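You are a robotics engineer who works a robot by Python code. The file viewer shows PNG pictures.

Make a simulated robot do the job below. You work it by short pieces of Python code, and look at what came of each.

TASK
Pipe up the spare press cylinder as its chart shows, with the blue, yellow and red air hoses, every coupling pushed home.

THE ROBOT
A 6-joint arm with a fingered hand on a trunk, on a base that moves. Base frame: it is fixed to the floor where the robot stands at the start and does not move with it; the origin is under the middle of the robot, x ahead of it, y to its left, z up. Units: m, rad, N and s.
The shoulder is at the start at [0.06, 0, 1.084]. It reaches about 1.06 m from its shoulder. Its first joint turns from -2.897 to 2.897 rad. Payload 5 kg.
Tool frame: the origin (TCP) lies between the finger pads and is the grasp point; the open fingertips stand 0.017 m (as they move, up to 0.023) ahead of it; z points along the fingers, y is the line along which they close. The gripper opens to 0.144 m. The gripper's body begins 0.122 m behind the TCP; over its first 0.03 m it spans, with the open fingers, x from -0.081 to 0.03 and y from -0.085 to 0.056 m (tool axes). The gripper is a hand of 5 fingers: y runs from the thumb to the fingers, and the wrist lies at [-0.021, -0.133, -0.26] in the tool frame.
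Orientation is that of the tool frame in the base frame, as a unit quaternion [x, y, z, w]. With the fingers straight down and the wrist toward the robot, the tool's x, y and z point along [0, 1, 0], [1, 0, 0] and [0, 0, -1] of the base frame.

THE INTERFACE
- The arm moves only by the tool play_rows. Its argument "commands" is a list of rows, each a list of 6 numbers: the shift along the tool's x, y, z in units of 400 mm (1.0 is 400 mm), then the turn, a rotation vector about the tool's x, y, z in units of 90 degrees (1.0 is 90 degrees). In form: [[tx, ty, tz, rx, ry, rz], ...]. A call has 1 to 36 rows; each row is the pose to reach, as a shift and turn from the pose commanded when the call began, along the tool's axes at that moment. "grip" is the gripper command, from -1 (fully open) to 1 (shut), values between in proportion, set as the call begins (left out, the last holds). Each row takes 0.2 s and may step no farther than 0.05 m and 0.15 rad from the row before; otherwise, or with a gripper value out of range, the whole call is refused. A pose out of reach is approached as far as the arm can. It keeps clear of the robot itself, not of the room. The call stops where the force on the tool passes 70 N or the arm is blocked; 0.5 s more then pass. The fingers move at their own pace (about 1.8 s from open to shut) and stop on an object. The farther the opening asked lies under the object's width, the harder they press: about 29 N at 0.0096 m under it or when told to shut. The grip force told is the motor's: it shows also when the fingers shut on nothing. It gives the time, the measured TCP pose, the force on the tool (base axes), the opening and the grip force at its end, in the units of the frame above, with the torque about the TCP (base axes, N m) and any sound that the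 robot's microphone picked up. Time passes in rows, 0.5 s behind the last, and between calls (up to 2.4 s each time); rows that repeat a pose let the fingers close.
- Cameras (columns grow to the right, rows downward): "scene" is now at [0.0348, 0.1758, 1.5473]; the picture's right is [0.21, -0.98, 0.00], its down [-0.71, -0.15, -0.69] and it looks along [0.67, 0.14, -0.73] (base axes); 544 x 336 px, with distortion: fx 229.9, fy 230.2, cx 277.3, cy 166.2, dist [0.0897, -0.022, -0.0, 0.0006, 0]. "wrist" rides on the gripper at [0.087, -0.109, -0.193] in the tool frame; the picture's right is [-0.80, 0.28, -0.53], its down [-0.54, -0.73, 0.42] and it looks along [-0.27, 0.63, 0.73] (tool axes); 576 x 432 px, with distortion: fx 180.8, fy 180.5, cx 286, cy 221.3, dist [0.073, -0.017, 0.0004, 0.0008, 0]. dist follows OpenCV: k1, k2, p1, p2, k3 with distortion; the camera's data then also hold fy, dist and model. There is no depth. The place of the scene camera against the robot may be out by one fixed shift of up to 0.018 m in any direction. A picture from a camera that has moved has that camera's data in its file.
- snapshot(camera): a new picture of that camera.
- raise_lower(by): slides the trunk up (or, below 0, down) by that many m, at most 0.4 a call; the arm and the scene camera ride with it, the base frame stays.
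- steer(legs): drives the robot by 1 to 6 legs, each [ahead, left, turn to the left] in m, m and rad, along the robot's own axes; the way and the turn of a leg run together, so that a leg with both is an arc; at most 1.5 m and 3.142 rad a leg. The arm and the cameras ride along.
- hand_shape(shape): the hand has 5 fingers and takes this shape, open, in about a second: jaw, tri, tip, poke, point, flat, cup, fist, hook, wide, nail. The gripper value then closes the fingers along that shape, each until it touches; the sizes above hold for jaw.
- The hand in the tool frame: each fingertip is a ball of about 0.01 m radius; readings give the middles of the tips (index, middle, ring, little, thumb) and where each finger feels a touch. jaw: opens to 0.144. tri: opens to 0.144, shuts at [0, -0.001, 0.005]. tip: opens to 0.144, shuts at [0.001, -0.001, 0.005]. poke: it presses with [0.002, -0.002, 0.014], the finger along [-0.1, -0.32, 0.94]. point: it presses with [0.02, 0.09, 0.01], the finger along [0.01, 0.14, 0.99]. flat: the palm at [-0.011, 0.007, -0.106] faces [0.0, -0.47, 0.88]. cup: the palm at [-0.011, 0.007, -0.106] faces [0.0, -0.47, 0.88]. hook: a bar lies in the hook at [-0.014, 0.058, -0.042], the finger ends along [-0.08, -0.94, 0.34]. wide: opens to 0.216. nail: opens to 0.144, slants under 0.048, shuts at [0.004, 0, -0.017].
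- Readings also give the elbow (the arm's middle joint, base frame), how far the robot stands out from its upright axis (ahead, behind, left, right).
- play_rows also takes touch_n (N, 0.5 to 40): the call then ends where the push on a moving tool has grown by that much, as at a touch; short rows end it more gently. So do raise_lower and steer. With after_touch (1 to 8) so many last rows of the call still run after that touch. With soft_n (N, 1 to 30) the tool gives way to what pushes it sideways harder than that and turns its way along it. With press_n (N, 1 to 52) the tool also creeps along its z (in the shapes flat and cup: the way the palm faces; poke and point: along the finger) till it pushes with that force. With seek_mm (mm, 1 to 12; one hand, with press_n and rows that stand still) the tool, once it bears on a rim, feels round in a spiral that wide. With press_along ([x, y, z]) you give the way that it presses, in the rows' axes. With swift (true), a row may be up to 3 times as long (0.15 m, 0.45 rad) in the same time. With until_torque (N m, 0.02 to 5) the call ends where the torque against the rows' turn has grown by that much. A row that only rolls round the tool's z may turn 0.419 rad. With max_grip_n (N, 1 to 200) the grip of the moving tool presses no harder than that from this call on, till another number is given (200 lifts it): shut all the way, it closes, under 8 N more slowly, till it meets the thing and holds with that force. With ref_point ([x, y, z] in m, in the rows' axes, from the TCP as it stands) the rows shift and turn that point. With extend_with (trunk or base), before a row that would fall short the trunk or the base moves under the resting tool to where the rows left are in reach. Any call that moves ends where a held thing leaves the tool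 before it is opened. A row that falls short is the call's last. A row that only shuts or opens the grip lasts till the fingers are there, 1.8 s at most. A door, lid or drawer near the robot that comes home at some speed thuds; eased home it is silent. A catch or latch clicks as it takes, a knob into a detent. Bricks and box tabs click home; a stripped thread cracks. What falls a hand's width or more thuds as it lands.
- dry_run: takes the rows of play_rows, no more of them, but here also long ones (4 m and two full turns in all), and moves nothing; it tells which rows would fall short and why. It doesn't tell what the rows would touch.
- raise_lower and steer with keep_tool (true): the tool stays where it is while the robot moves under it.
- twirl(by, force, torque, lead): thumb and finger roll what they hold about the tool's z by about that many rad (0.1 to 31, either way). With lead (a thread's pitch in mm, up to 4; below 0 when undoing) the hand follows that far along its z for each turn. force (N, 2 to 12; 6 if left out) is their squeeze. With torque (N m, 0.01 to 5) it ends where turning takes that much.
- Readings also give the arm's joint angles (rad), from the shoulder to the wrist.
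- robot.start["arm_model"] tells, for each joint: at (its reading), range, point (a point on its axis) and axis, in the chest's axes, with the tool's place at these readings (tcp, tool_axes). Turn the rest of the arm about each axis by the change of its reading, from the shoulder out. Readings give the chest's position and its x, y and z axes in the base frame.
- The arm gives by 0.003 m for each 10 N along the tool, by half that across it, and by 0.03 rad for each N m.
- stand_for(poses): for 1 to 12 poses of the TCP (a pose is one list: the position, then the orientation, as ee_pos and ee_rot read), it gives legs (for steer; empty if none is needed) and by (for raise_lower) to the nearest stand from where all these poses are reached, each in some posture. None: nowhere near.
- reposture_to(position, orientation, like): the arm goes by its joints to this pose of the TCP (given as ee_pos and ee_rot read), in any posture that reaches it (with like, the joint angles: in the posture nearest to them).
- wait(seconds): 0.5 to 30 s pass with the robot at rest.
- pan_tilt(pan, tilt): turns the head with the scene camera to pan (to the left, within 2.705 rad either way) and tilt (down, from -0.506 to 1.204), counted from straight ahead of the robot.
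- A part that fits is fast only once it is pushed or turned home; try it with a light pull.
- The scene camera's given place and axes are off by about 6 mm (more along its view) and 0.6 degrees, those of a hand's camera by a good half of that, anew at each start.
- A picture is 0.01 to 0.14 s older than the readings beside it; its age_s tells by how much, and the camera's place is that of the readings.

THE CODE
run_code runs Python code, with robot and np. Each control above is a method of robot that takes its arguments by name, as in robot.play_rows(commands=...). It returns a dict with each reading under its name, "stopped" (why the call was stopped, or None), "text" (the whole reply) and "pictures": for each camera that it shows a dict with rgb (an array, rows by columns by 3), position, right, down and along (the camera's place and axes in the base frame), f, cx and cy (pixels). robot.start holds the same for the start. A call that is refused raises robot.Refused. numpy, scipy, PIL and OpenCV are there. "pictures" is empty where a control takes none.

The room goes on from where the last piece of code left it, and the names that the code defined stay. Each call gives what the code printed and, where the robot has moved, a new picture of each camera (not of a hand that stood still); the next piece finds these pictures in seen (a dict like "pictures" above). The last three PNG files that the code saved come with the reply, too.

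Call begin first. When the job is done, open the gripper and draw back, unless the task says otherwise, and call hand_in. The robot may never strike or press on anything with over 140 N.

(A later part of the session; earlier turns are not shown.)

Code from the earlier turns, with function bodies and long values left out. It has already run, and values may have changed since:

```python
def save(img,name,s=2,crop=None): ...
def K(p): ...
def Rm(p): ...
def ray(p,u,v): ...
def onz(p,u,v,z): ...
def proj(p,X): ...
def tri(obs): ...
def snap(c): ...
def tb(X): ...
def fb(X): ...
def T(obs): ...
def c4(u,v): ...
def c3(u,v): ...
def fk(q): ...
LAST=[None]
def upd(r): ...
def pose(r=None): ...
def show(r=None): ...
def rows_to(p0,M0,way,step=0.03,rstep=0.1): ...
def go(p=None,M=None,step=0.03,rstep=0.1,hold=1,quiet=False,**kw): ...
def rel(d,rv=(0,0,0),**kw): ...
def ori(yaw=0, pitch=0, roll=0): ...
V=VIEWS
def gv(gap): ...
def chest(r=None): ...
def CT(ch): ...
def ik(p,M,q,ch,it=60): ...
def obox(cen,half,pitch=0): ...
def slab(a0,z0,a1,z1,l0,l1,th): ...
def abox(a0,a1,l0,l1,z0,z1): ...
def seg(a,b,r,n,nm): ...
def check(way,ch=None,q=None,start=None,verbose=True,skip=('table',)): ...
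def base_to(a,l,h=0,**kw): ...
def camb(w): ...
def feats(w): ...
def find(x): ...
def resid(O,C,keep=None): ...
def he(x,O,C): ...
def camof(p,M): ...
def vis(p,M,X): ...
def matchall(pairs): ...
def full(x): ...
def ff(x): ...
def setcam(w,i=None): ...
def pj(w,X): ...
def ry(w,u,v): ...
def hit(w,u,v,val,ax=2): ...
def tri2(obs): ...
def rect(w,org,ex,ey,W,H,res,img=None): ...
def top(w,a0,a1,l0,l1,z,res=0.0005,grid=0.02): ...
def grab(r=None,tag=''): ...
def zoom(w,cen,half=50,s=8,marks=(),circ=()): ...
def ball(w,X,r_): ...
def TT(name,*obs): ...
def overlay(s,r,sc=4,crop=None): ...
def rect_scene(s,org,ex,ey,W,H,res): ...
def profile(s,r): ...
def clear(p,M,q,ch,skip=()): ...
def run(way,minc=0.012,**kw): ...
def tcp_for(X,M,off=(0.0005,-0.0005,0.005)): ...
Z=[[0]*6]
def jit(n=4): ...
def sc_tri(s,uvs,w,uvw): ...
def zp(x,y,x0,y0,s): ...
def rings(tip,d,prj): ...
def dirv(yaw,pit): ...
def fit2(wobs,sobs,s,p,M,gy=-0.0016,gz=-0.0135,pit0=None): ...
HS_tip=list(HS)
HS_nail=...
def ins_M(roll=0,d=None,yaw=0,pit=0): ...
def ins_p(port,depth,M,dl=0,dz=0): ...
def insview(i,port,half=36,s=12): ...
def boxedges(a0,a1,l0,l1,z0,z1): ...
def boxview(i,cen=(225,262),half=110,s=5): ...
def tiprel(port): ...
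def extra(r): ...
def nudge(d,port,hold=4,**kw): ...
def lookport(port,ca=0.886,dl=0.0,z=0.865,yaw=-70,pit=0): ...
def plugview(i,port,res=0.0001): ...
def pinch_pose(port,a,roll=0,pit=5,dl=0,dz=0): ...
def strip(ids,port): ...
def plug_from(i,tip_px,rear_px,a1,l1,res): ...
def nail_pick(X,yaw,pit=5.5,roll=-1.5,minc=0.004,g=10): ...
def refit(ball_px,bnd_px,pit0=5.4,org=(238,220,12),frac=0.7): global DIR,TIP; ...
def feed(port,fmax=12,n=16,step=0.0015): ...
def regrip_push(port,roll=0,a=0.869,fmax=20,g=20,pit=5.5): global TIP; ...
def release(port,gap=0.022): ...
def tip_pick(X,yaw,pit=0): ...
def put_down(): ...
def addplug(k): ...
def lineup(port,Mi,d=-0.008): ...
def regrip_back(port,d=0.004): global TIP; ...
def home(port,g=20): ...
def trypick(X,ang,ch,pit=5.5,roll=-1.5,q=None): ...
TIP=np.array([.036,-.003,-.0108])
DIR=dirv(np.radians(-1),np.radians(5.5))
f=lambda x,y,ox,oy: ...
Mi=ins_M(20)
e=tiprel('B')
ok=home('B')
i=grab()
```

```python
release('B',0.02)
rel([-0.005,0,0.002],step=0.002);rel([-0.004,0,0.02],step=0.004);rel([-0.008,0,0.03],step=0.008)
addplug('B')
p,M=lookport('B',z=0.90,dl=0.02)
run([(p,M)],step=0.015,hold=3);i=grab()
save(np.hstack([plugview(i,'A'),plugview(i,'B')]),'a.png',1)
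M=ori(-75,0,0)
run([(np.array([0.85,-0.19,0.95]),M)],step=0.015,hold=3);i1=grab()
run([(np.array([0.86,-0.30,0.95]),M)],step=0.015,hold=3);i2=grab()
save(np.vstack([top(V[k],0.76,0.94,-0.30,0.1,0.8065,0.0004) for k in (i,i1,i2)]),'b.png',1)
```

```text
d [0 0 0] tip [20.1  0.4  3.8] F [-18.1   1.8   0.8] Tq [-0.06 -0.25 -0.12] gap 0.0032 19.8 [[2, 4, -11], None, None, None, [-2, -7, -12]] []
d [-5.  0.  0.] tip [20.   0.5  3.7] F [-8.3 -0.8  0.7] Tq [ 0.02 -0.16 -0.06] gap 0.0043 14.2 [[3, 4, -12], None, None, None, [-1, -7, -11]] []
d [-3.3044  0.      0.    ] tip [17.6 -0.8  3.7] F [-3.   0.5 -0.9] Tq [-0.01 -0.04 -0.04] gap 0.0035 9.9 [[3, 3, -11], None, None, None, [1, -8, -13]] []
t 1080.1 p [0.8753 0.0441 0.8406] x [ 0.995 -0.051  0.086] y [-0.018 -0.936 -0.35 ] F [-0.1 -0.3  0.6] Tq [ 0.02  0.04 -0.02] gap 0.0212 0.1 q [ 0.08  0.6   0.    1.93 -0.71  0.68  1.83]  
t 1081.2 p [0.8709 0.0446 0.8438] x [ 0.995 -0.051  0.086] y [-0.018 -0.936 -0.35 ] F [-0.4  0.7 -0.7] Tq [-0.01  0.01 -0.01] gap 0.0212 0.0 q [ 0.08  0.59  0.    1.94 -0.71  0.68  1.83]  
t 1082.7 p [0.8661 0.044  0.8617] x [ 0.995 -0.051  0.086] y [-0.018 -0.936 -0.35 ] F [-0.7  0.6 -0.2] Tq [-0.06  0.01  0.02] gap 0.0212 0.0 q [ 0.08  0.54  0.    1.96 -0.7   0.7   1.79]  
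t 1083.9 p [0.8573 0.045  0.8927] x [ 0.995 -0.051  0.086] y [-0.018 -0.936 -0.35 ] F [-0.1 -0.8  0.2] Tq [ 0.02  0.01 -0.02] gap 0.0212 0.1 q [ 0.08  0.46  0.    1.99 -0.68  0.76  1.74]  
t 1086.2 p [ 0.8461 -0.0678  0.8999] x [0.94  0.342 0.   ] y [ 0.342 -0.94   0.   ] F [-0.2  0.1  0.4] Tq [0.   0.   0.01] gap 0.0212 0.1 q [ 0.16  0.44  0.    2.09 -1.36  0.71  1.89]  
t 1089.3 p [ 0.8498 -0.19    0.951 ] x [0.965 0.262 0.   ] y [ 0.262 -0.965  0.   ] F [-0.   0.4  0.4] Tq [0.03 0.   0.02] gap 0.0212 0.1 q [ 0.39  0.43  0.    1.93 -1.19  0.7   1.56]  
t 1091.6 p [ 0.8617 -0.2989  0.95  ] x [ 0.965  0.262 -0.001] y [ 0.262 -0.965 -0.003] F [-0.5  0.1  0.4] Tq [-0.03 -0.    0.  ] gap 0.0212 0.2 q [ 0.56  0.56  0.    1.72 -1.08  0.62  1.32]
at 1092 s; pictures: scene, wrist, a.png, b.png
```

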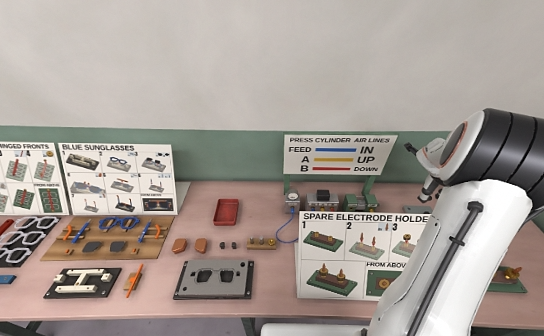

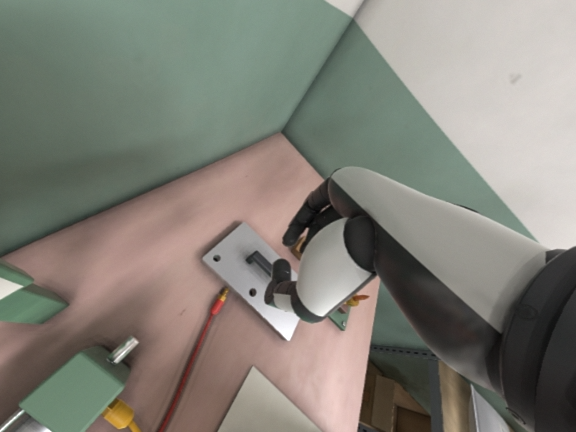

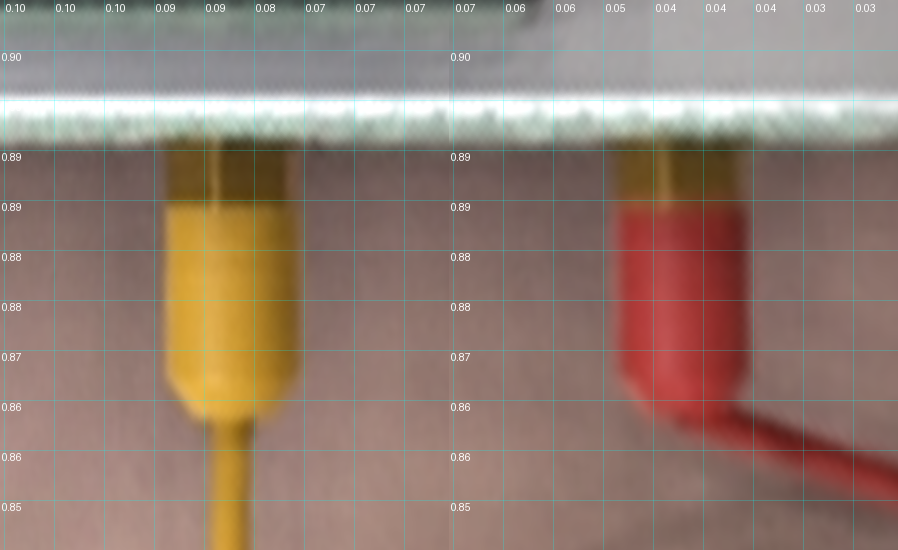

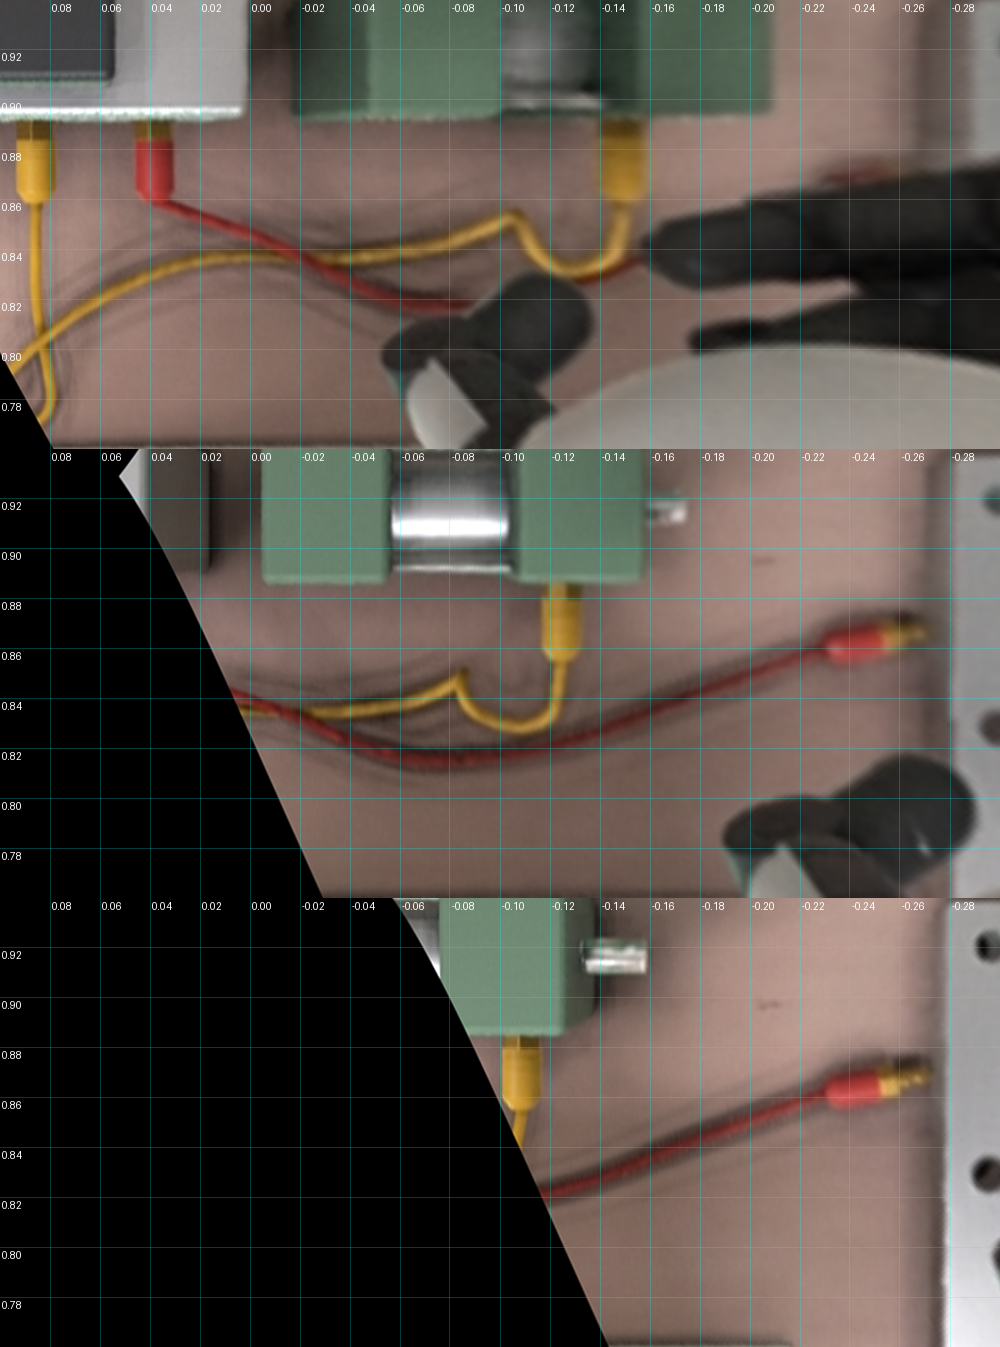

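```python
ch=chest();print(ch)
def trypick2(X,ang,b,pit=5.5,roll=-1.5):
    c=ch.copy();c[:2]=b[:2]
    M=ori(ang-90,pit,roll);pg=np.array(X)-M@np.array([0.0040,-0.001,-0.013])
    q=np.array(LAST[0]['joint angles']);p0,M0=pose()
    hi=np.array([0.85,-0.25,0.97])
    q1,_=check([(hi,M0),(hi,M)],ch=c,verbose=False,q=q)
    print('ang',ang,'X',X,'b',b,_)
    return check([(pg,M)],ch=c,q=q1,start=(hi,M))
for X_,an in [([0.84,-0.21,0.8065],-20),([0.84,-0.21,0.8065],-35),([0.835,-0.21,0.8065],-50),([0.83,-0.22,0.8065],-65),([0.863,-0.241,0.8065],-82)]:
    for b in [(0.27,-0.15),(0.27,0.12)]:
        trypick2(X_,an,b)
```

```text
[0.2706 0.1197 1.1723 0.0071]
ang -20 X [0.84, -0.21, 0.8065] b (0.27, -0.15) [(np.float64(7.0119929920015254e-06), 0.053), (np.float64(2.324609449405314e-06), 0.012)]
[ 0.837  -0.2103  0.7932] err 0.000 q [-0.16  0.82  0.    1.81 -1.09  1.14  2.41] min|q6| 1.14 worst [(0.008, 'plate', 'index'), (0.02, 'pUP', 'thumb')] end [(0.008, 'plate', 'index'), (0.02, 'pUP', 'thumb')]
ang -20 X [0.84, -0.21, 0.8065] b (0.27, 0.12) [(np.float64(5.239246180505548e-06), 0.053), (np.float64(8.75038959385739e-06), 0.012)]
[ 0.837  -0.2103  0.7932] err 0.000 q [ 0.35  0.86  0.    1.72 -1.3   0.93  2.22] min|q6| 0.93 worst [(0.008, 'plate', 'index'), (0.02, 'pUP', 'thumb')] end [(0.008, 'plate', 'index'), (0.02, 'pUP', 'thumb')]
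ang -35 X [0.84, -0.21, 0.8065] b (0.27, -0.15) [(np.float64(7.0119929920015254e-06), 0.053), (np.float64(1.7508324206168895e-06), 0.004)]
[ 0.837  -0.2095  0.7932] err 0.000 q [-0.14  0.88  0.    1.68 -0.96  1.31  2.41] min|q6| 1.31 worst [(-0.002, 'air', 'cam'), (0.045, 'cyl', 'thumb')] end [(0.002, 'air', 'cam'), (0.013, 'plate', 'index')]
ang -35 X [0.84, -0.21, 0.8065] b (0.27, 0.12) [(np.float64(5.239246180505548e-06), 0.053), (np.float64(7.304907440367099e-06), 0.004)]
[ 0.837  -0.2095  0.7932] err 0.000 q [ 0.34  0.93  0.    1.58 -1.16  1.13  2.19] min|q6| 1.13 worst [(-0.002, 'air', 'cam'), (0.045, 'cyl', 'thumb')] end [(0.002, 'air', 'cam'), (0.013, 'plate', 'index')]
ang -50 X [0.835, -0.21, 0.8065] b (0.27, -0.15) [(np.float64(7.0119929920015254e-06), 0.053), (np.float64(1.7316667228171232e-06), 0.001)]
[ 0.8322 -0.2088  0.7932] err 0.000 q [-0.11  0.93  0.    1.57 -0.87  1.45  2.45] min|q6| 1.45 worst [(0.001, 'air', 'wrist'), (0.047, 'el', 'knuck')] end [(0.007, 'air', 'cam'), (0.017, 'cyl', 'thenar')]
ang -50 X [0.835, -0.21, 0.8065] b (0.27, 0.12) [(np.float64(5.239246180505548e-06), 0.053), (np.float64(7.70074640894993e-06), 0.001)]
[ 0.8322 -0.2088  0.7932] err 0.000 q [ 0.34  1.    0.    1.44 -1.06  1.33  2.2 ] min|q6| 1.33 worst [(0.001, 'air', 'wrist'), (0.047, 'el', 'knuck')] end [(0.007, 'air', 'cam'), (0.017, 'cyl', 'thenar')]
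ang -65 X [0.83, -0.22, 0.8065] b (0.27, -0.15) [(np.float64(7.0119929920015254e-06), 0.053), (np.float64(1.7278264008448042e-06), -0.001)]
[ 0.8276 -0.2181  0.7932] err 0.000 q [-0.05  0.98  0.    1.48 -0.78  1.57  2.51] min|q6| 1.57 worst [(-0.027, 'air', 'wrist'), (0.056, 'el', 'knuck')] end [(-0.012, 'air', 'wrist'), (0.021, 'plate', 'index')]
ang -65 X [0.83, -0.22, 0.8065] b (0.27, 0.12) [(np.float64(5.239246180505548e-06), 0.053), (np.float64(7.941516683160738e-06), -0.001)]
[ 0.8276 -0.2181  0.7932] err 0.000 q [ 0.38  1.08  0.    1.27 -1.    1.53  2.21] min|q6| 1.53 worst [(-0.027, 'air', 'wrist'), (0.056, 'el', 'knuck')] end [(-0.012, 'air', 'wrist'), (0.021, 'plate', 'index')]
ang -82 X [0.863, -0.241, 0.8065] b (0.27, -0.15) [(np.float64(7.0119929920015254e-06), 0.053), (np.float64(3.473735496065612e-06), -0.002)]
[ 0.8613 -0.2385  0.7932] err 0.000 q [ 0.04  1.11  0.    1.2  -0.75  1.8   2.51] min|q6| 1.80 worst [(-0.047, 'air', 'wrist'), (0.014, 'plate', 'index')] end [(-0.047, 'air', 'wrist'), (0.014, 'plate', 'index')]
ang -82 X [0.863, -0.241, 0.8065] b (0.27, 0.12) [(np.float64(5.239246180505548e-06), 0.053), (np.float64(8.720366023671451e-06), -0.002)]
[ 0.8613 -0.2385  0.7932] err 0.000 q [ 0.42  1.32  0.    0.78 -1.04  1.95  2.09] min|q6| 1.95 worst [(-0.047, 'air', 'wrist'), (0.014, 'plate', 'index')] end [(-0.047, 'air', 'wrist'), (0.014, 'plate', 'index')]
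at 1092 s; pictures: none, as the robot has not moved
```

```python
for an in (-20,-35,-50,-60):
    trypick2([0.81,-0.21,0.8065],an,(0.27,-0.1))
X1,ang1=plug_from(i2,(932,1077-900),(825,1094-900),0.94,0.1,0.0004)
HS=HS_tip
c=ch.copy();c[:2]=(0.27,-0.22)
for pit in (0,6,12):
    print('pit',pit)
    Ma=ori(14,pit,0);Mb=ori(55,pit,0);k=(0.001,-0.0005,0.0107)
    pa=tcp_for(X1,Ma,k);hi=np.array([0.89,-0.33,1.05])
    q1,_=check([(hi,pose()[1]),(hi,Ma)],ch=c,verbose=False);print(_)
    check([(np.array([0.88,-0.26,0.9]),Ma),(pa+[0,0,0.04],Ma),(pa,Ma),(tcp_for(np.array([0.85,-0.222,0.812]),Mb,k),Mb),(tcp_for(np.array([0.81,-0.21,0.812]),Mb,k),Mb)],ch=c,q=q1,start=(hi,Ma))
HS=HS_nail
```

```text
ang -20 X [0.81, -0.21, 0.8065] b (0.27, -0.1) [(np.float64(3.195232506746977e-06), 0.053), (np.float64(2.917913454330667e-06), 0.012)]
[ 0.807  -0.2103  0.7932] err 0.000 q [-0.07  0.76  0.    1.94 -1.15  1.05  2.47] min|q6| 1.05 worst [(0.008, 'plate', 'index'), (0.017, 'el', 'fore')] end [(0.008, 'plate', 'index'), (0.017, 'el', 'fore')]
ang -35 X [0.81, -0.21, 0.8065] b (0.27, -0.1) [(np.float64(3.195232506746977e-06), 0.053), (np.float64(2.221647971118696e-06), 0.004)]
[ 0.807  -0.2095  0.7932] err 0.000 q [-0.05  0.82  0.    1.81 -1.01  1.2   2.45] min|q6| 1.20 worst [(0.008, 'air', 'cam'), (0.027, 'el', 'knuck')] end [(0.013, 'plate', 'index'), (0.031, 'gus', 'palm')]
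ang -50 X [0.81, -0.21, 0.8065] b (0.27, -0.1) [(np.float64(3.195232506746977e-06), 0.053), (np.float64(2.2060467822483016e-06), 0.001)]
[ 0.8072 -0.2088  0.7932] err 0.000 q [-0.02  0.88  0.    1.68 -0.89  1.36  2.47] min|q6| 1.36 worst [(0.009, 'air', 'wrist'), (0.034, 'el', 'knuck')] end [(0.021, 'plate', 'index'), (0.022, 'gus', 'knuck')]
ang -60 X [0.81, -0.21, 0.8065] b (0.27, -0.1) [(np.float64(3.195232506746977e-06), 0.053), (np.float64(2.1929306519978447e-06), -0.0)]
[ 0.8075 -0.2083  0.7932] err 0.000 q [ 0.    0.92  0.    1.6  -0.83  1.45  2.5 ] min|q6| 1.45 worst [(-0.011, 'air', 'wrist'), (0.047, 'el', 'knuck')] end [(0.017, 'air', 'wrist'), (0.023, 'gus', 'knuck')]
len 0.04333682037251929 grip at [ 0.8643 -0.242 ] ang -80.97238704928488
pit 0
[(np.float64(5.331472669691426e-05), 0.044), (np.float64(9.459372212185355e-05), 0.087)]
[ 0.88 -0.26  0.9 ] err 0.000 q [ 0.22  0.41  0.    2.15  1.53  0.31 -2.06] min|q6| 0.31 worst [(0.019, 'el', 'cam'), (0.059, 'handle', 'thumb')] end [(0.019, 'el', 'cam'), (0.059, 'handle', 'thumb')]
[ 0.865  -0.2429  0.8572] err 0.000 q [ 0.19  0.49  0.    2.19  1.98  0.33 -2.51] min|q6| 0.31 worst [(-0.013, 'el', 'cam'), (0.033, 'plate', 'thumb')] end [(-0.013, 'el', 'cam'), (0.033, 'plate', 'thumb')]
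[ 0.865  -0.2429  0.8172] err 0.000 q [ 0.19  0.59  0.    2.17  2.18  0.39 -2.75] min|q6| 0.36 worst [(-0.003, 'el', 'cam'), (0.019, 'plate', 'thumb')] end [(0.007, 'el', 'cam'), (0.014, 'plate', 'thumb')]
[ 0.8511 -0.2222  0.8227] err 0.000 q [ 0.27  0.67  0.    1.98  1.04  0.75 -2.5 ] min|q6| 0.42 worst [(-0.008, 'el', 'cam'), (0.015, 'plate', 'thumb')] end [(0.02, 'plate', 'thumb'), (0.025, 'rod', 'index1')]
[ 0.8111 -0.2102  0.8227] err 0.000 q [ 0.27  0.61  0.    2.11  1.15  0.72 -2.61] min|q6| 0.72 worst [(0.017, 'el', 'cam'), (0.029, 'plate', 'thumb')] end [(0.017, 'el', 'cam'), (0.029, 'plate', 'thumb')]
pit 6
[(np.float64(5.331472669691426e-05), 0.044), (np.float64(8.839136213221166e-05), 0.089)]
[ 0.88 -0.26  0.9 ] err 0.000 q [ 0.28  0.44  0.    2.1   1.34  0.44 -1.93] min|q6| 0.44 worst [(0.029, 'el', 'cam'), (0.06, 'handle', 'thumb')] end [(0.029, 'el', 'cam'), (0.06, 'handle', 'thumb')]
[ 0.8653 -0.2439  0.857 ] err 0.000 q [ 0.25  0.52  0.    2.15  1.67  0.43 -2.25] min|q6| 0.43 worst [(-0.01, 'el', 'cam'), (0.033, 'plate', 'thumb')] end [(-0.01, 'el', 'cam'), (0.033, 'plate', 'thumb')]
[ 0.8653 -0.2439  0.817 ] err 0.000 q [ 0.25  0.62  0.    2.13  1.86  0.46 -2.47] min|q6| 0.44 worst [(-0.003, 'el', 'cam'), (0.018, 'plate', 'thumb')] end [(0.007, 'el', 'cam'), (0.012, 'plate', 'thumb')]
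[ 0.852  -0.2228  0.8225] err 0.000 q [ 0.29  0.72  0.    1.89  0.87  0.85 -2.35] min|q6| 0.50 worst [(0.002, 'el', 'cam'), (0.013, 'plate', 'thumb')] end [(0.019, 'plate', 'thumb'), (0.022, 'rod', 'index1')]
[ 0.812  -0.2108  0.8225] err 0.000 q [ 0.29  0.65  0.    2.03  0.96  0.82 -2.44] min|q6| 0.82 worst [(0.023, 'plate', 'thumb'), (0.033, 'el', 'cam')] end [(0.027, 'el', 'cam'), (0.028, 'plate', 'thumb')]
pit 12
[(np.float64(5.331472669691426e-05), 0.044), (np.float64(9.489044410699473e-05), 0.09)]
[ 0.88 -0.26  0.9 ] err 0.000 q [ 0.33  0.48  0.    2.06  1.23  0.57 -1.86] min|q6| 0.57 worst [(0.043, 'el', 'cam'), (0.06, 'handle', 'thumb')] end [(0.043, 'el', 'cam'), (0.06, 'handle', 'thumb')]
[ 0.8656 -0.245   0.8568] err 0.000 q [ 0.3   0.56  0.    2.11  1.47  0.54 -2.11] min|q6| 0.54 worst [(0.001, 'el', 'cam'), (0.032, 'plate', 'thumb')] end [(0.001, 'el', 'cam'), (0.032, 'plate', 'thumb')]
[ 0.8656 -0.245   0.8168] err 0.000 q [ 0.3   0.66  0.    2.08  1.62  0.56 -2.28] min|q6| 0.55 worst [(0.003, 'el', 'cam'), (0.018, 'plate', 'thumb')] end [(0.005, 'handle', 'curl'), (0.01, 'plate', 'thumb')]
[ 0.8529 -0.2234  0.8223] err 0.000 q [ 0.3   0.78  0.    1.79  0.74  0.97 -2.24] min|q6| 0.60 worst [(0.011, 'handle', 'curl'), (0.011, 'plate', 'thumb')] end [(0.018, 'plate', 'thumb'), (0.02, 'rod', 'index1')]
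[ 0.8129 -0.2114  0.8223] err 0.000 q [ 0.31  0.71  0.    1.94  0.82  0.93 -2.32] min|q6| 0.93 worst [(0.022, 'plate', 'thumb'), (0.035, 'rod', 'index1')] end [(0.026, 'plate', 'thumb'), (0.04, 'el', 'cam')]
at 1092 s; pictures: none, as the robot has not moved
```

```python
HS=HS_tip
k=(0.001,-0.0005,0.0107);out=[]
hi=np.array([0.89,-0.33,1.05]);qh,_=check([(hi,pose()[1]),(hi,ori(25,8,0))],ch=c,verbose=False)
for yaw in (20,26,32,38):
  for pit in (6,9,12):
    for roll in (0,4):
        Ma=ori(yaw,pit,roll);pa=tcp_for(X1,Ma,k);q=qh;w=(9,)
        for dz in (0.08,0.05,0.04,0.03,0.02,0.01,0):
            q,e=ik(pa+[0,0,dz],Ma,q,c);cl=clear(pa+[0,0,dz],Ma,q,c,('table',))
            if dz<0.045 and cl[0][0]<w[0]: w=cl[0]+(dz,cl[1])
        print(yaw,pit,roll,w)
HS=HS_nail
```

```text
20 6 0 (-0.012, 'el', 'cam', 0.04, (0.031, 'plate', 'thumb'))
20 6 4 (0.002, 'el', 'cam', 0.03, (0.025, 'plate', 'thumb'))
20 9 0 (-0.002, 'el', 'cam', 0.04, (0.031, 'plate', 'thumb'))
20 9 4 (0.007, 'el', 'cam', 0.03, (0.024, 'plate', 'thumb'))
20 12 0 (0.008, 'plate', 'thumb', 0, (0.011, 'handle', 'curl'))
20 12 4 (0.009, 'plate', 'thumb', 0, (0.014, 'handle', 'curl'))
26 6 0 (-0.003, 'el', 'cam', 0.04, (0.03, 'plate', 'thumb'))
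26 6 4 (0.002, 'el', 'cam', 0.03, (0.023, 'plate', 'thumb'))
26 9 0 (0.006, 'plate', 'thumb', 0, (0.018, 'el', 'cam'))
26 9 4 (0.008, 'plate', 'thumb', 0, (0.021, 'el', 'cam'))
26 12 0 (0.006, 'plate', 'thumb', 0, (0.018, 'handle', 'curl'))
26 12 4 (0.007, 'plate', 'thumb', 0, (0.021, 'handle', 'curl'))
32 6 0 (0.005, 'plate', 'thumb', 0, (0.019, 'el', 'cam'))
32 6 4 (0.007, 'plate', 'thumb', 0, (0.019, 'el', 'cam'))
32 9 0 (0.004, 'plate', 'thumb', 0, (0.027, 'handle', 'curl'))
32 9 4 (0.006, 'plate', 'thumb', 0, (0.028, 'el', 'cam'))
32 12 0 (0.004, 'plate', 'thumb', 0, (0.025, 'handle', 'curl'))
32 12 4 (0.005, 'plate', 'thumb', 0, (0.028, 'handle', 'curl'))
38 6 0 (0.003, 'plate', 'thumb', 0, (0.03, 'el', 'cam'))
38 6 4 (0.005, 'plate', 'thumb', 0, (0.027, 'el', 'cam'))
38 9 0 (0.003, 'plate', 'thumb', 0, (0.033, 'handle', 'thumb'))
38 9 4 (0.005, 'plate', 'thumb', 0, (0.032, 'rod', 'index1'))
38 12 0 (0.002, 'plate', 'thumb', 0, (0.03, 'handle', 'curl'))
38 12 4 (0.004, 'plate', 'thumb', 0, (0.033, 'handle', 'curl'))
at 1092 s; pictures: none, as the robot has not moved
```

```python
run([(np.array([0.88,-0.33,1.05]),pose()[1])],step=0.025)
base_to(0.27,-0.22,keep_tool=True)
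Ma=ori(30,10,2)
run([(np.array([0.89,-0.33,1.05]),Ma)],step=0.025,rstep=0.08)
r=upd(robot.hand_shape(shape='tip'));HS=HS_tip
r=upd(robot.play_rows(commands=Z*9,grip=gv(0.02)));show()
run([(np.array([0.90,-0.28,0.90]),Ma)],step=0.015,hold=3);i1=grab()
save(np.hstack([top(V[k],0.82,0.91,-0.29,-0.19,0.8065,0.00015,0.01) for k in (i2,i1)]),'a.png',1)
```

```text
t 1093.2 p [ 0.8776 -0.331   1.0513] x [ 0.965  0.263 -0.001] y [ 0.263 -0.965 -0.003] F [-0.6 -0.4  0. ] Tq [-0.    0.01 -0.02] gap 0.0212 0.0 q [ 0.59  0.51  0.    1.53 -0.87  0.81  0.94]  
base [ 0.2702 -0.2155  1.1741  0.0021]
t 1100.3 p [ 0.8791 -0.3246  1.05  ] x [ 0.967  0.256 -0.004] y [ 0.256 -0.967  0.003] F [ 0.1 -0.3 -0.2] Tq [ 0.    0.   -0.04] gap 0.0212 0.2 q [-0.03  0.26  0.    1.89 -1.1   1.16  1.48]  
t 1105.4 p [ 0.8908 -0.3301  1.0495] x [-0.492  0.854  0.171] y [ 0.864  0.503 -0.03 ] F [-0.2 -0.4 -0.8] Tq [-0.04 -0.01  0.02] gap 0.0212 0.0 q [ 0.45  0.38  0.    1.74  0.47  1.09 -1.65]  
t 1110.3 p [ 0.8909 -0.3299  1.0495] x [-0.484  0.858  0.173] y [ 0.868  0.496 -0.031] F [ 0.4  1.1 -0.6] Tq [0.02 0.01 0.02] gap 0.0172 0.2 q [ 0.45  0.38  0.    1.74  0.47  1.09 -1.65]  
t 1113.2 p [ 0.8989 -0.2789  0.9003] x [-0.485  0.856  0.176] y [ 0.866  0.498 -0.033] F [-0.8 -0.2 -0.3] Tq [0.01 0.   0.02] gap 0.0172 0.0 q [ 0.35  0.59  0.    1.84  0.81  0.78 -1.83]
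at 1113 s; pictures: scene, wrist, a.png
```

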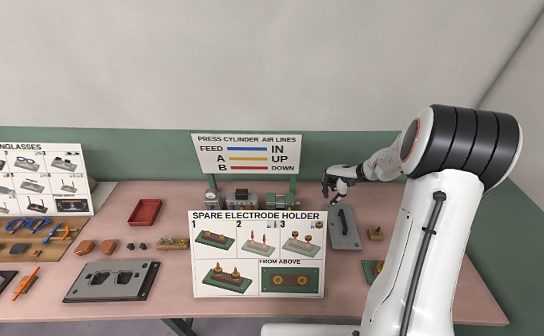

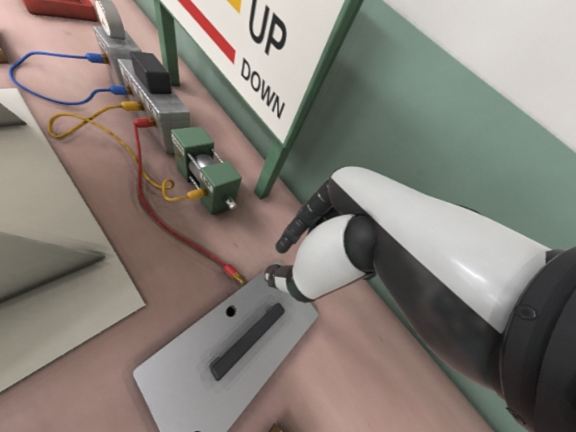

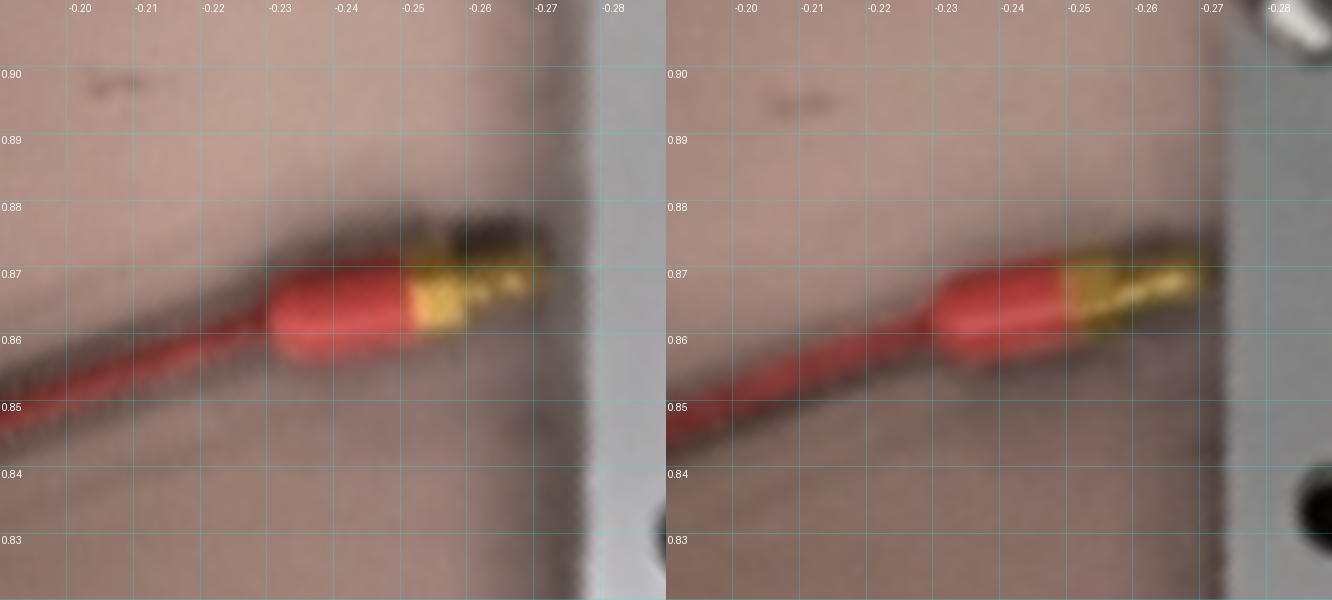

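```python
r=upd(robot.play_rows(commands=Z*4,grip=gv(0.023)));show()
X=np.array([0.8638,-0.2415,0.8065]);k=(0.001,-0.0005,0.0107);pg=tcp_for(X,Ma,k);print(pg)
run([(pg+[0.012,-0.008,0.04],Ma),(pg+[0,0,0.02],Ma)],step=0.008,hold=2,minc=0.008);i0=grab()
r=go(pg+[0,0,-0.004],Ma,step=0.002,hold=0,touch_n=2.2);i1=grab()
save(np.hstack([zoom(V[i],(274,260),26,9) for i in (i0,i1)]),'a.png',1)
```

```text
t 1119.0 p [ 0.8991 -0.2789  0.9005] x [-0.485  0.856  0.176] y [ 0.866  0.498 -0.033] F [-0.2  0.5  0.4] Tq [-0.01 -0.01 -0.04] gap 0.0189 0.1 q [ 0.35  0.59  0.    1.84  0.81  0.78 -1.83]  
[ 0.866  -0.2435  0.8168]
t 1122.3 p [ 0.865  -0.242   0.8353] x [-0.49   0.856  0.168] y [ 0.864  0.502 -0.036] F [ 0.4 -0.5 -0.4] Tq [ 0.04  0.01 -0.02] gap 0.0189 0.1 q [ 0.31  0.65  0.    1.98  1.12  0.66 -2.09]  
t 1125.1 p [ 0.8645 -0.2439  0.8188] x [-0.486  0.857  0.174] y [ 0.867  0.498 -0.033] F [ 0.8 -0.2 -0.2] Tq [ 0.03  0.02 -0.01] gap 0.0194 0.0 q [ 0.31  0.7   0.    1.96  1.17  0.65 -2.14] STOP stopped in row 12: the force on the tool changed by as much as was asked; the commanded pose now lies on the row's line, as far along as the tool got
at 1125 s; pictures: scene, wrist, a.png
```

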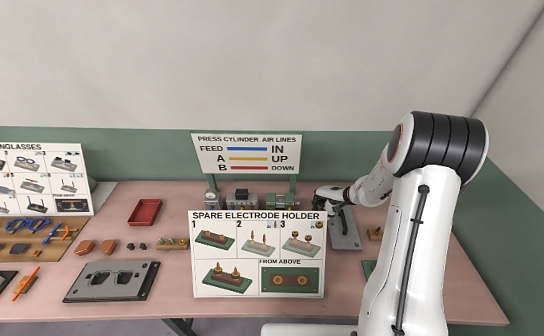

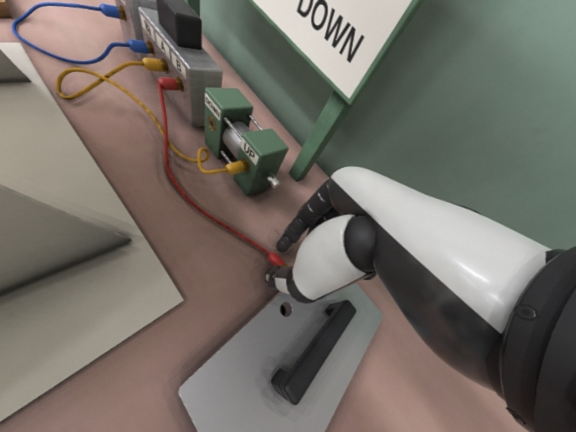

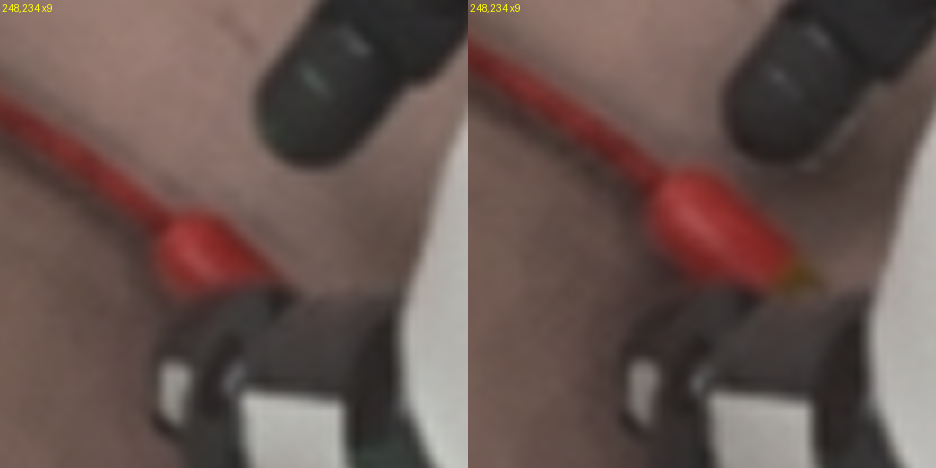

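```python
r=upd(robot.play_rows(commands=Z*3,press_n=3));i1=grab()
r=upd(robot.play_rows(commands=Z*8,press_n=3,grip=1,max_grip_n=5));show();i2_=grab()
r=rel([0,0.002,0.005],step=0.003);i3=grab()
save(np.hstack([zoom(V[i],(274,260),22,9) for i in (i1,i2_,i3)]),'a.png',1)
```

```text
t 1128.0 p [ 0.8657 -0.2439  0.8183] x [-0.484  0.857  0.175] y [ 0.868  0.496 -0.031] F [ 0.7 -1.9  3.8] Tq [ 0.01 -0.04 -0.03] gap 0.0082 4.9 q [ 0.31  0.7   0.    1.96  1.17  0.65 -2.14]  
   > touch: [[-0.0017, 0.011, 0.0117], -, -, -, [-0.0018, -0.0051, 0.0087]]
t 1129.1 p [ 0.8652 -0.2406  0.8208] x [-0.486  0.856  0.175] y [ 0.867  0.498 -0.031] F [ 0.1 -0.1 -1.4] Tq [ 0.01 -0.04 -0.01] gap 0.0079 5.3 q [ 0.31  0.69  0.    1.96  1.16  0.65 -2.13]  
   > touch: [[0.0009, 0.0079, 0.0088], -, -, -, [-0.0023, -0.0046, 0.009]]
at 1129 s; pictures: scene, wrist, a.png
```

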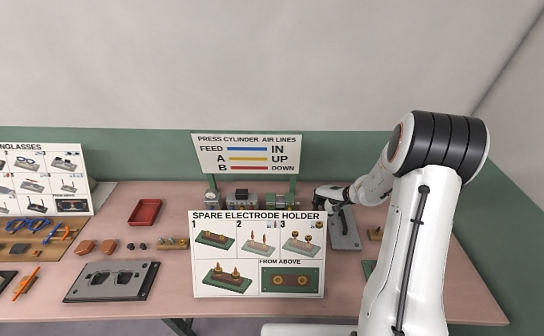

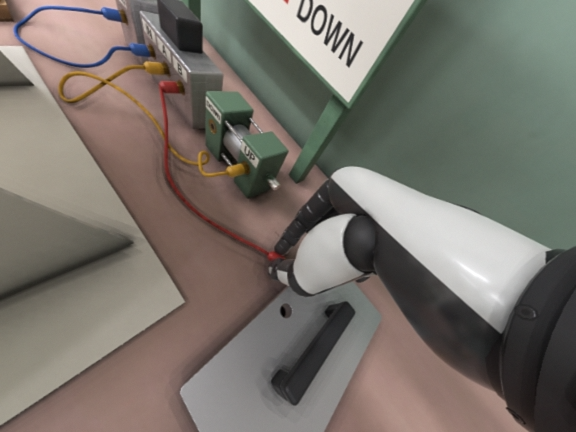

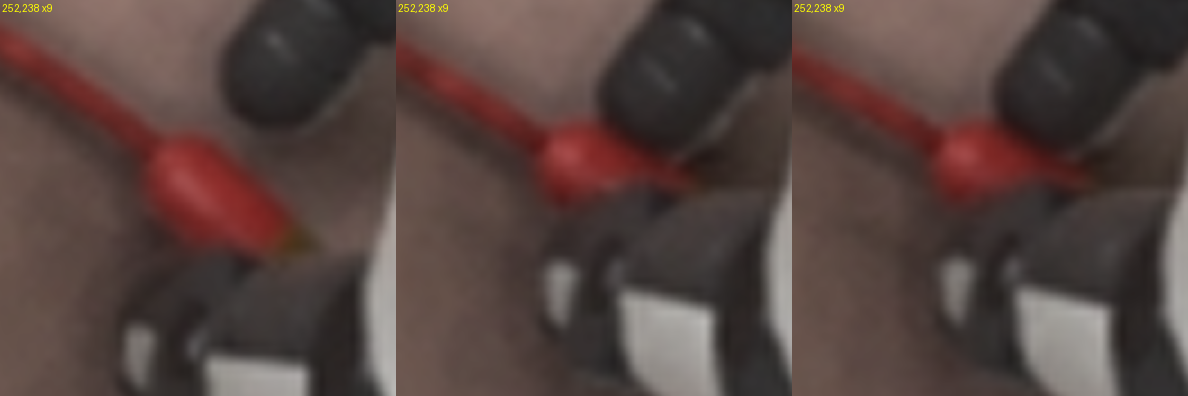

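```python
Mb=ori(50,10,2);Mc=ori(64,10,2)
way=[(tcp_for(np.array([0.85,-0.226,0.812]),Mb,k),Mb),(tcp_for(np.array([0.812,-0.209,0.8115]),Mc,k),Mc)]
check(way)
run(way,step=0.004,rstep=0.04,hold=2,minc=0.005);i=grab()
p,_=pose();r=go([p[0],p[1],p[2]-0.012],step=0.002,hold=0,touch_n=1.8)
r=upd(robot.play_rows(commands=Z*4,grip=gv(0.024)));show()
rel([0.006,-0.008,0.03],step=0.008)
run([(np.array([0.87,-0.28,0.90]),ori(50,10,2))],step=0.012,hold=3);i1=grab()
save(top(V[i1],0.72,0.92,-0.30,0.0,0.8065,0.0003,0.02),'a.png',1)
```

```text
[ 0.8527 -0.2272  0.8223] err 0.000 q [ 0.3   0.74  0.    1.85  0.82  0.86 -2.2 ] min|q6| 0.70 worst [(0.012, 'plate', 'thumb'), (0.028, 'el', 'cam')] end [(0.017, 'plate', 'thumb'), (0.02, 'rod', 'index1')]
[ 0.8149 -0.2095  0.8218] err 0.000 q [ 0.27  0.73  0.    1.88  0.68  0.96 -2.33] min|q6| 0.90 worst [(0.021, 'plate', 'thumb'), (0.028, 'rod', 'index1')] end [(0.027, 'plate', 'thumb'), (0.036, 'pUP', 'index1')]
t 1134.1 p [ 0.8155 -0.209   0.8216] x [-0.884  0.436  0.169] y [ 0.437  0.899 -0.036] F [-0.1 -0.  -0.8] Tq [ 0.05 -0.01  0.01] gap 0.0085 4.7 q [ 0.27  0.72  0.    1.88  0.68  0.96 -2.34]  
   > touch: [[0.0011, 0.0079, 0.0089], -, -, -, [-0.0004, -0.0046, 0.0083]]
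t 1135.3 p [ 0.8165 -0.2092  0.8182] x [-0.883  0.436  0.171] y [ 0.437  0.899 -0.038] F [-0.1 -0.7 -0.2] Tq [-0.01 -0.01  0.02] gap 0.009 5.1 q [ 0.27  0.73  0.    1.88  0.68  0.96 -2.34] STOP stopped in row 4: the force on the tool changed by as much as was asked; the commanded pose now lies on the row's line, as far along as the tool got
   > touch: [[0.0008, 0.0087, 0.009], -, -, -, [-0.001, -0.0054, 0.0084]]
t 1137.5 p [ 0.8167 -0.2091  0.8185] x [-0.884  0.436  0.171] y [ 0.437  0.899 -0.034] F [0.6 0.4 1.7] Tq [ 0.04 -0.03  0.  ] gap 0.0268 0.0 q [ 0.27  0.73  0.    1.88  0.68  0.96 -2.34]  
   > touch: [[-0.0086, 0.0256, 0.0155], -, -, -, -]
t 1138.8 p [ 0.8218 -0.2174  0.8474] x [-0.883  0.438  0.167] y [ 0.439  0.898 -0.036] F [ 0.2 -0.1 -0.4] Tq [-0.02 -0.02  0.  ] gap 0.0247 0.0 q [ 0.28  0.68  0.    1.87  0.62  1.01 -2.29]  
t 1141.1 p [ 0.8705 -0.2811  0.9007] x [-0.751  0.634  0.183] y [ 0.639  0.768 -0.037] F [0.1 0.4 0.2] Tq [-0.01 -0.02 -0.01] gap 0.0247 0.1 q [ 0.38  0.65  0.    1.75  0.57  1.06 -2.08]
at 1141 s; pictures: scene, wrist, a.png
```

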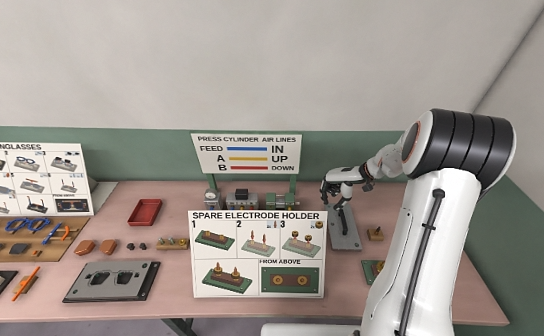

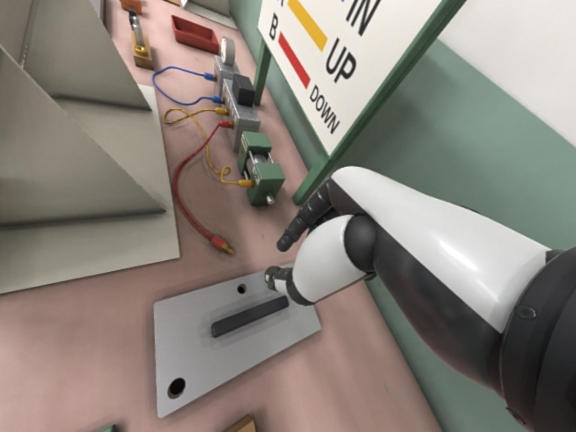

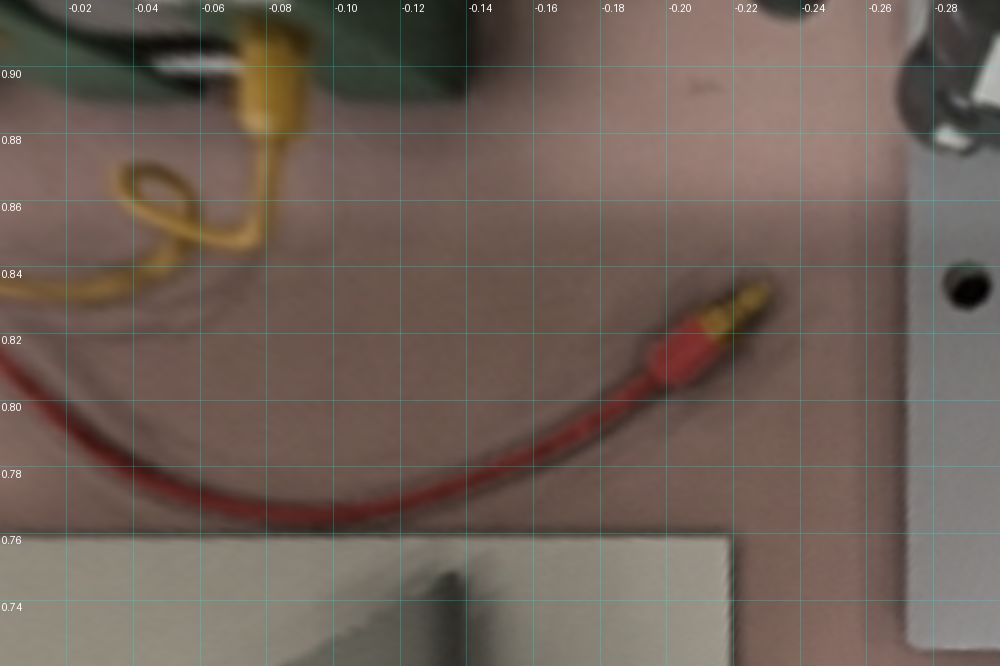

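```python
HS=HS_nail
X=np.array([0.815,-0.206,0.8065]);an=-47
Mn=ori(an-90,5.5,-1.5);pg=X-Mn@np.array([0.0040,-0.001,-0.013])
hi=np.array([0.86,-0.38,1.05])
way=[(np.array([0.87,-0.33,0.98]),pose()[1]),(hi,ori(30,5,0)),(hi,ori(-50,5,0)),(hi,Mn),(np.array([0.82,-0.36,0.93]),Mn),(np.array([0.81,-0.27,0.90]),Mn),(pg+[0,0,0.05],Mn),(pg,Mn)]
check(way)
```

```text
[ 0.87 -0.33  0.98] err 0.000 q [ 0.46  0.56  0.    1.65  0.39  1.26 -2.03] min|q6| 1.11 worst [(0.078, 'handle', 'thumb'), (0.101, 'air', 'index1')] end [(0.113, 'wall', 'knuck'), (0.131, 'air', 'index1')]
[ 0.86 -0.38  1.05] err 0.000 q [ 0.55  0.32  0.    1.83  0.52  1.05 -1.82] min|q6| 1.05 worst [(0.12, 'wall', 'knuck'), (0.145, 'air', 'index1')] end [(0.146, 'wall', 'knuck'), (0.188, 'air', 'index1')]
[ 0.86 -0.38  1.05] err 0.000 q [ 0.22  0.09  0.    2.13 -0.91  0.54  1.17] min|q6| 0.31 worst [(0.15, 'wall', 'knuck'), (0.191, 'air', 'index1')] end [(0.15, 'el', 'thumb'), (0.168, 'wall', 'index1')]
[ 0.86 -0.38  1.05] err 0.000 q [ 0.06  0.55  0.    1.49 -1.13  1.88  1.9 ] min|q6| 0.61 worst [(0.069, 'wall', 'cam'), (0.117, 'air', 'wrist')] end [(0.069, 'wall', 'cam'), (0.117, 'air', 'wrist')]
[ 0.82 -0.36  0.93] err 0.000 q [ 0.03  0.62  0.    1.71 -0.99  1.56  2.21] min|q6| 1.56 worst [(0.059, 'air', 'wrist'), (0.074, 'el', 'palm')] end [(0.059, 'air', 'wrist'), (0.074, 'el', 'palm')]
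[ 0.81 -0.27  0.9 ] err 0.000 q [-0.13  0.67  0.    1.73 -0.91  1.56  2.34] min|q6| 1.56 worst [(0.024, 'el', 'knuck'), (0.042, 'air', 'wrist')] end [(0.024, 'el', 'knuck'), (0.042, 'air', 'wrist')]
[ 0.8121 -0.2049  0.8432] err 0.000 q [-0.25  0.81  0.    1.66 -0.84  1.52  2.46] min|q6| 1.52 worst [(0.019, 'air', 'cam'), (0.037, 'gus', 'knuck')] end [(0.019, 'air', 'cam'), (0.037, 'gus', 'knuck')]
[ 0.8121 -0.2049  0.7932] err 0.000 q [-0.25  0.91  0.    1.62 -0.82  1.44  2.52] min|q6| 1.44 worst [(0.019, 'air', 'cam'), (0.03, 'gus', 'knuck')] end [(0.019, 'air', 'cam'), (0.023, 'plate', 'index')]
at 1141 s; pictures: none, as the robot has not moved
```

```python
run(way[:4],step=0.025,rstep=0.08)
r=upd(robot.hand_shape(shape='nail'));HS=HS_nail
r=upd(robot.play_rows(commands=Z*9,grip=gv(0.024)));show()
base_to(0.27,-0.08,keep_tool=True)
run(way[4:5],step=0.015,hold=2)
run(way[5:6],step=0.01,hold=3);i2=grab()
save(np.hstack([top(V[k],0.78,0.86,-0.25,-0.17,0.8065,0.00012,0.01) for k in (i1,i2)]),'a.png',1)
```

```text
t 1152.0 p [ 0.8592 -0.3811  1.0509] x [ 0.682 -0.726  0.093] y [-0.73  -0.682  0.03 ] F [ 0.2  0.2 -0.8] Tq [ 0.01  0.05 -0.04] gap 0.0247 0.0 q [ 0.06  0.55  0.    1.49 -1.13  1.89  1.89]  
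t 1157.0 p [ 0.8593 -0.3808  1.051 ] x [ 0.683 -0.724  0.093] y [-0.729 -0.684  0.03 ] F [-0.8  0.5  0.8] Tq [-0.01  0.02  0.  ] gap 0.0232 0.1 q [ 0.06  0.55  0.    1.49 -1.13  1.88  1.89]  
base [ 0.2702 -0.0775  1.1726 -0.0009]
t 1160.4 p [ 0.8593 -0.3816  1.0507] x [ 0.682 -0.726  0.091] y [-0.73  -0.682  0.03 ] F [ 0.2 -0.6  0.8] Tq [0.   0.   0.02] gap 0.0232 0.1 q [ 0.28  0.61  0.    1.39 -1.17  1.78  1.75]  
t 1162.7 p [ 0.8196 -0.3596  0.9278] x [ 0.681 -0.726  0.097] y [-0.73  -0.683  0.026] F [-0.6  0.2  0. ] Tq [ 0.01  0.01 -0.02] gap 0.0232 0.1 q [ 0.26  0.66  0.    1.64 -1.07  1.47  2.08]  
t 1165.4 p [ 0.8102 -0.2696  0.901 ] x [ 0.68  -0.727  0.097] y [-0.732 -0.681  0.025] F [-0.7 -0.9 -0.9] Tq [-0.01 -0.03  0.01] gap 0.0232 0.1 q [ 0.11  0.65  0.    1.74 -1.    1.45  2.24]
at 1165 s; pictures: scene, wrist, a.png
```

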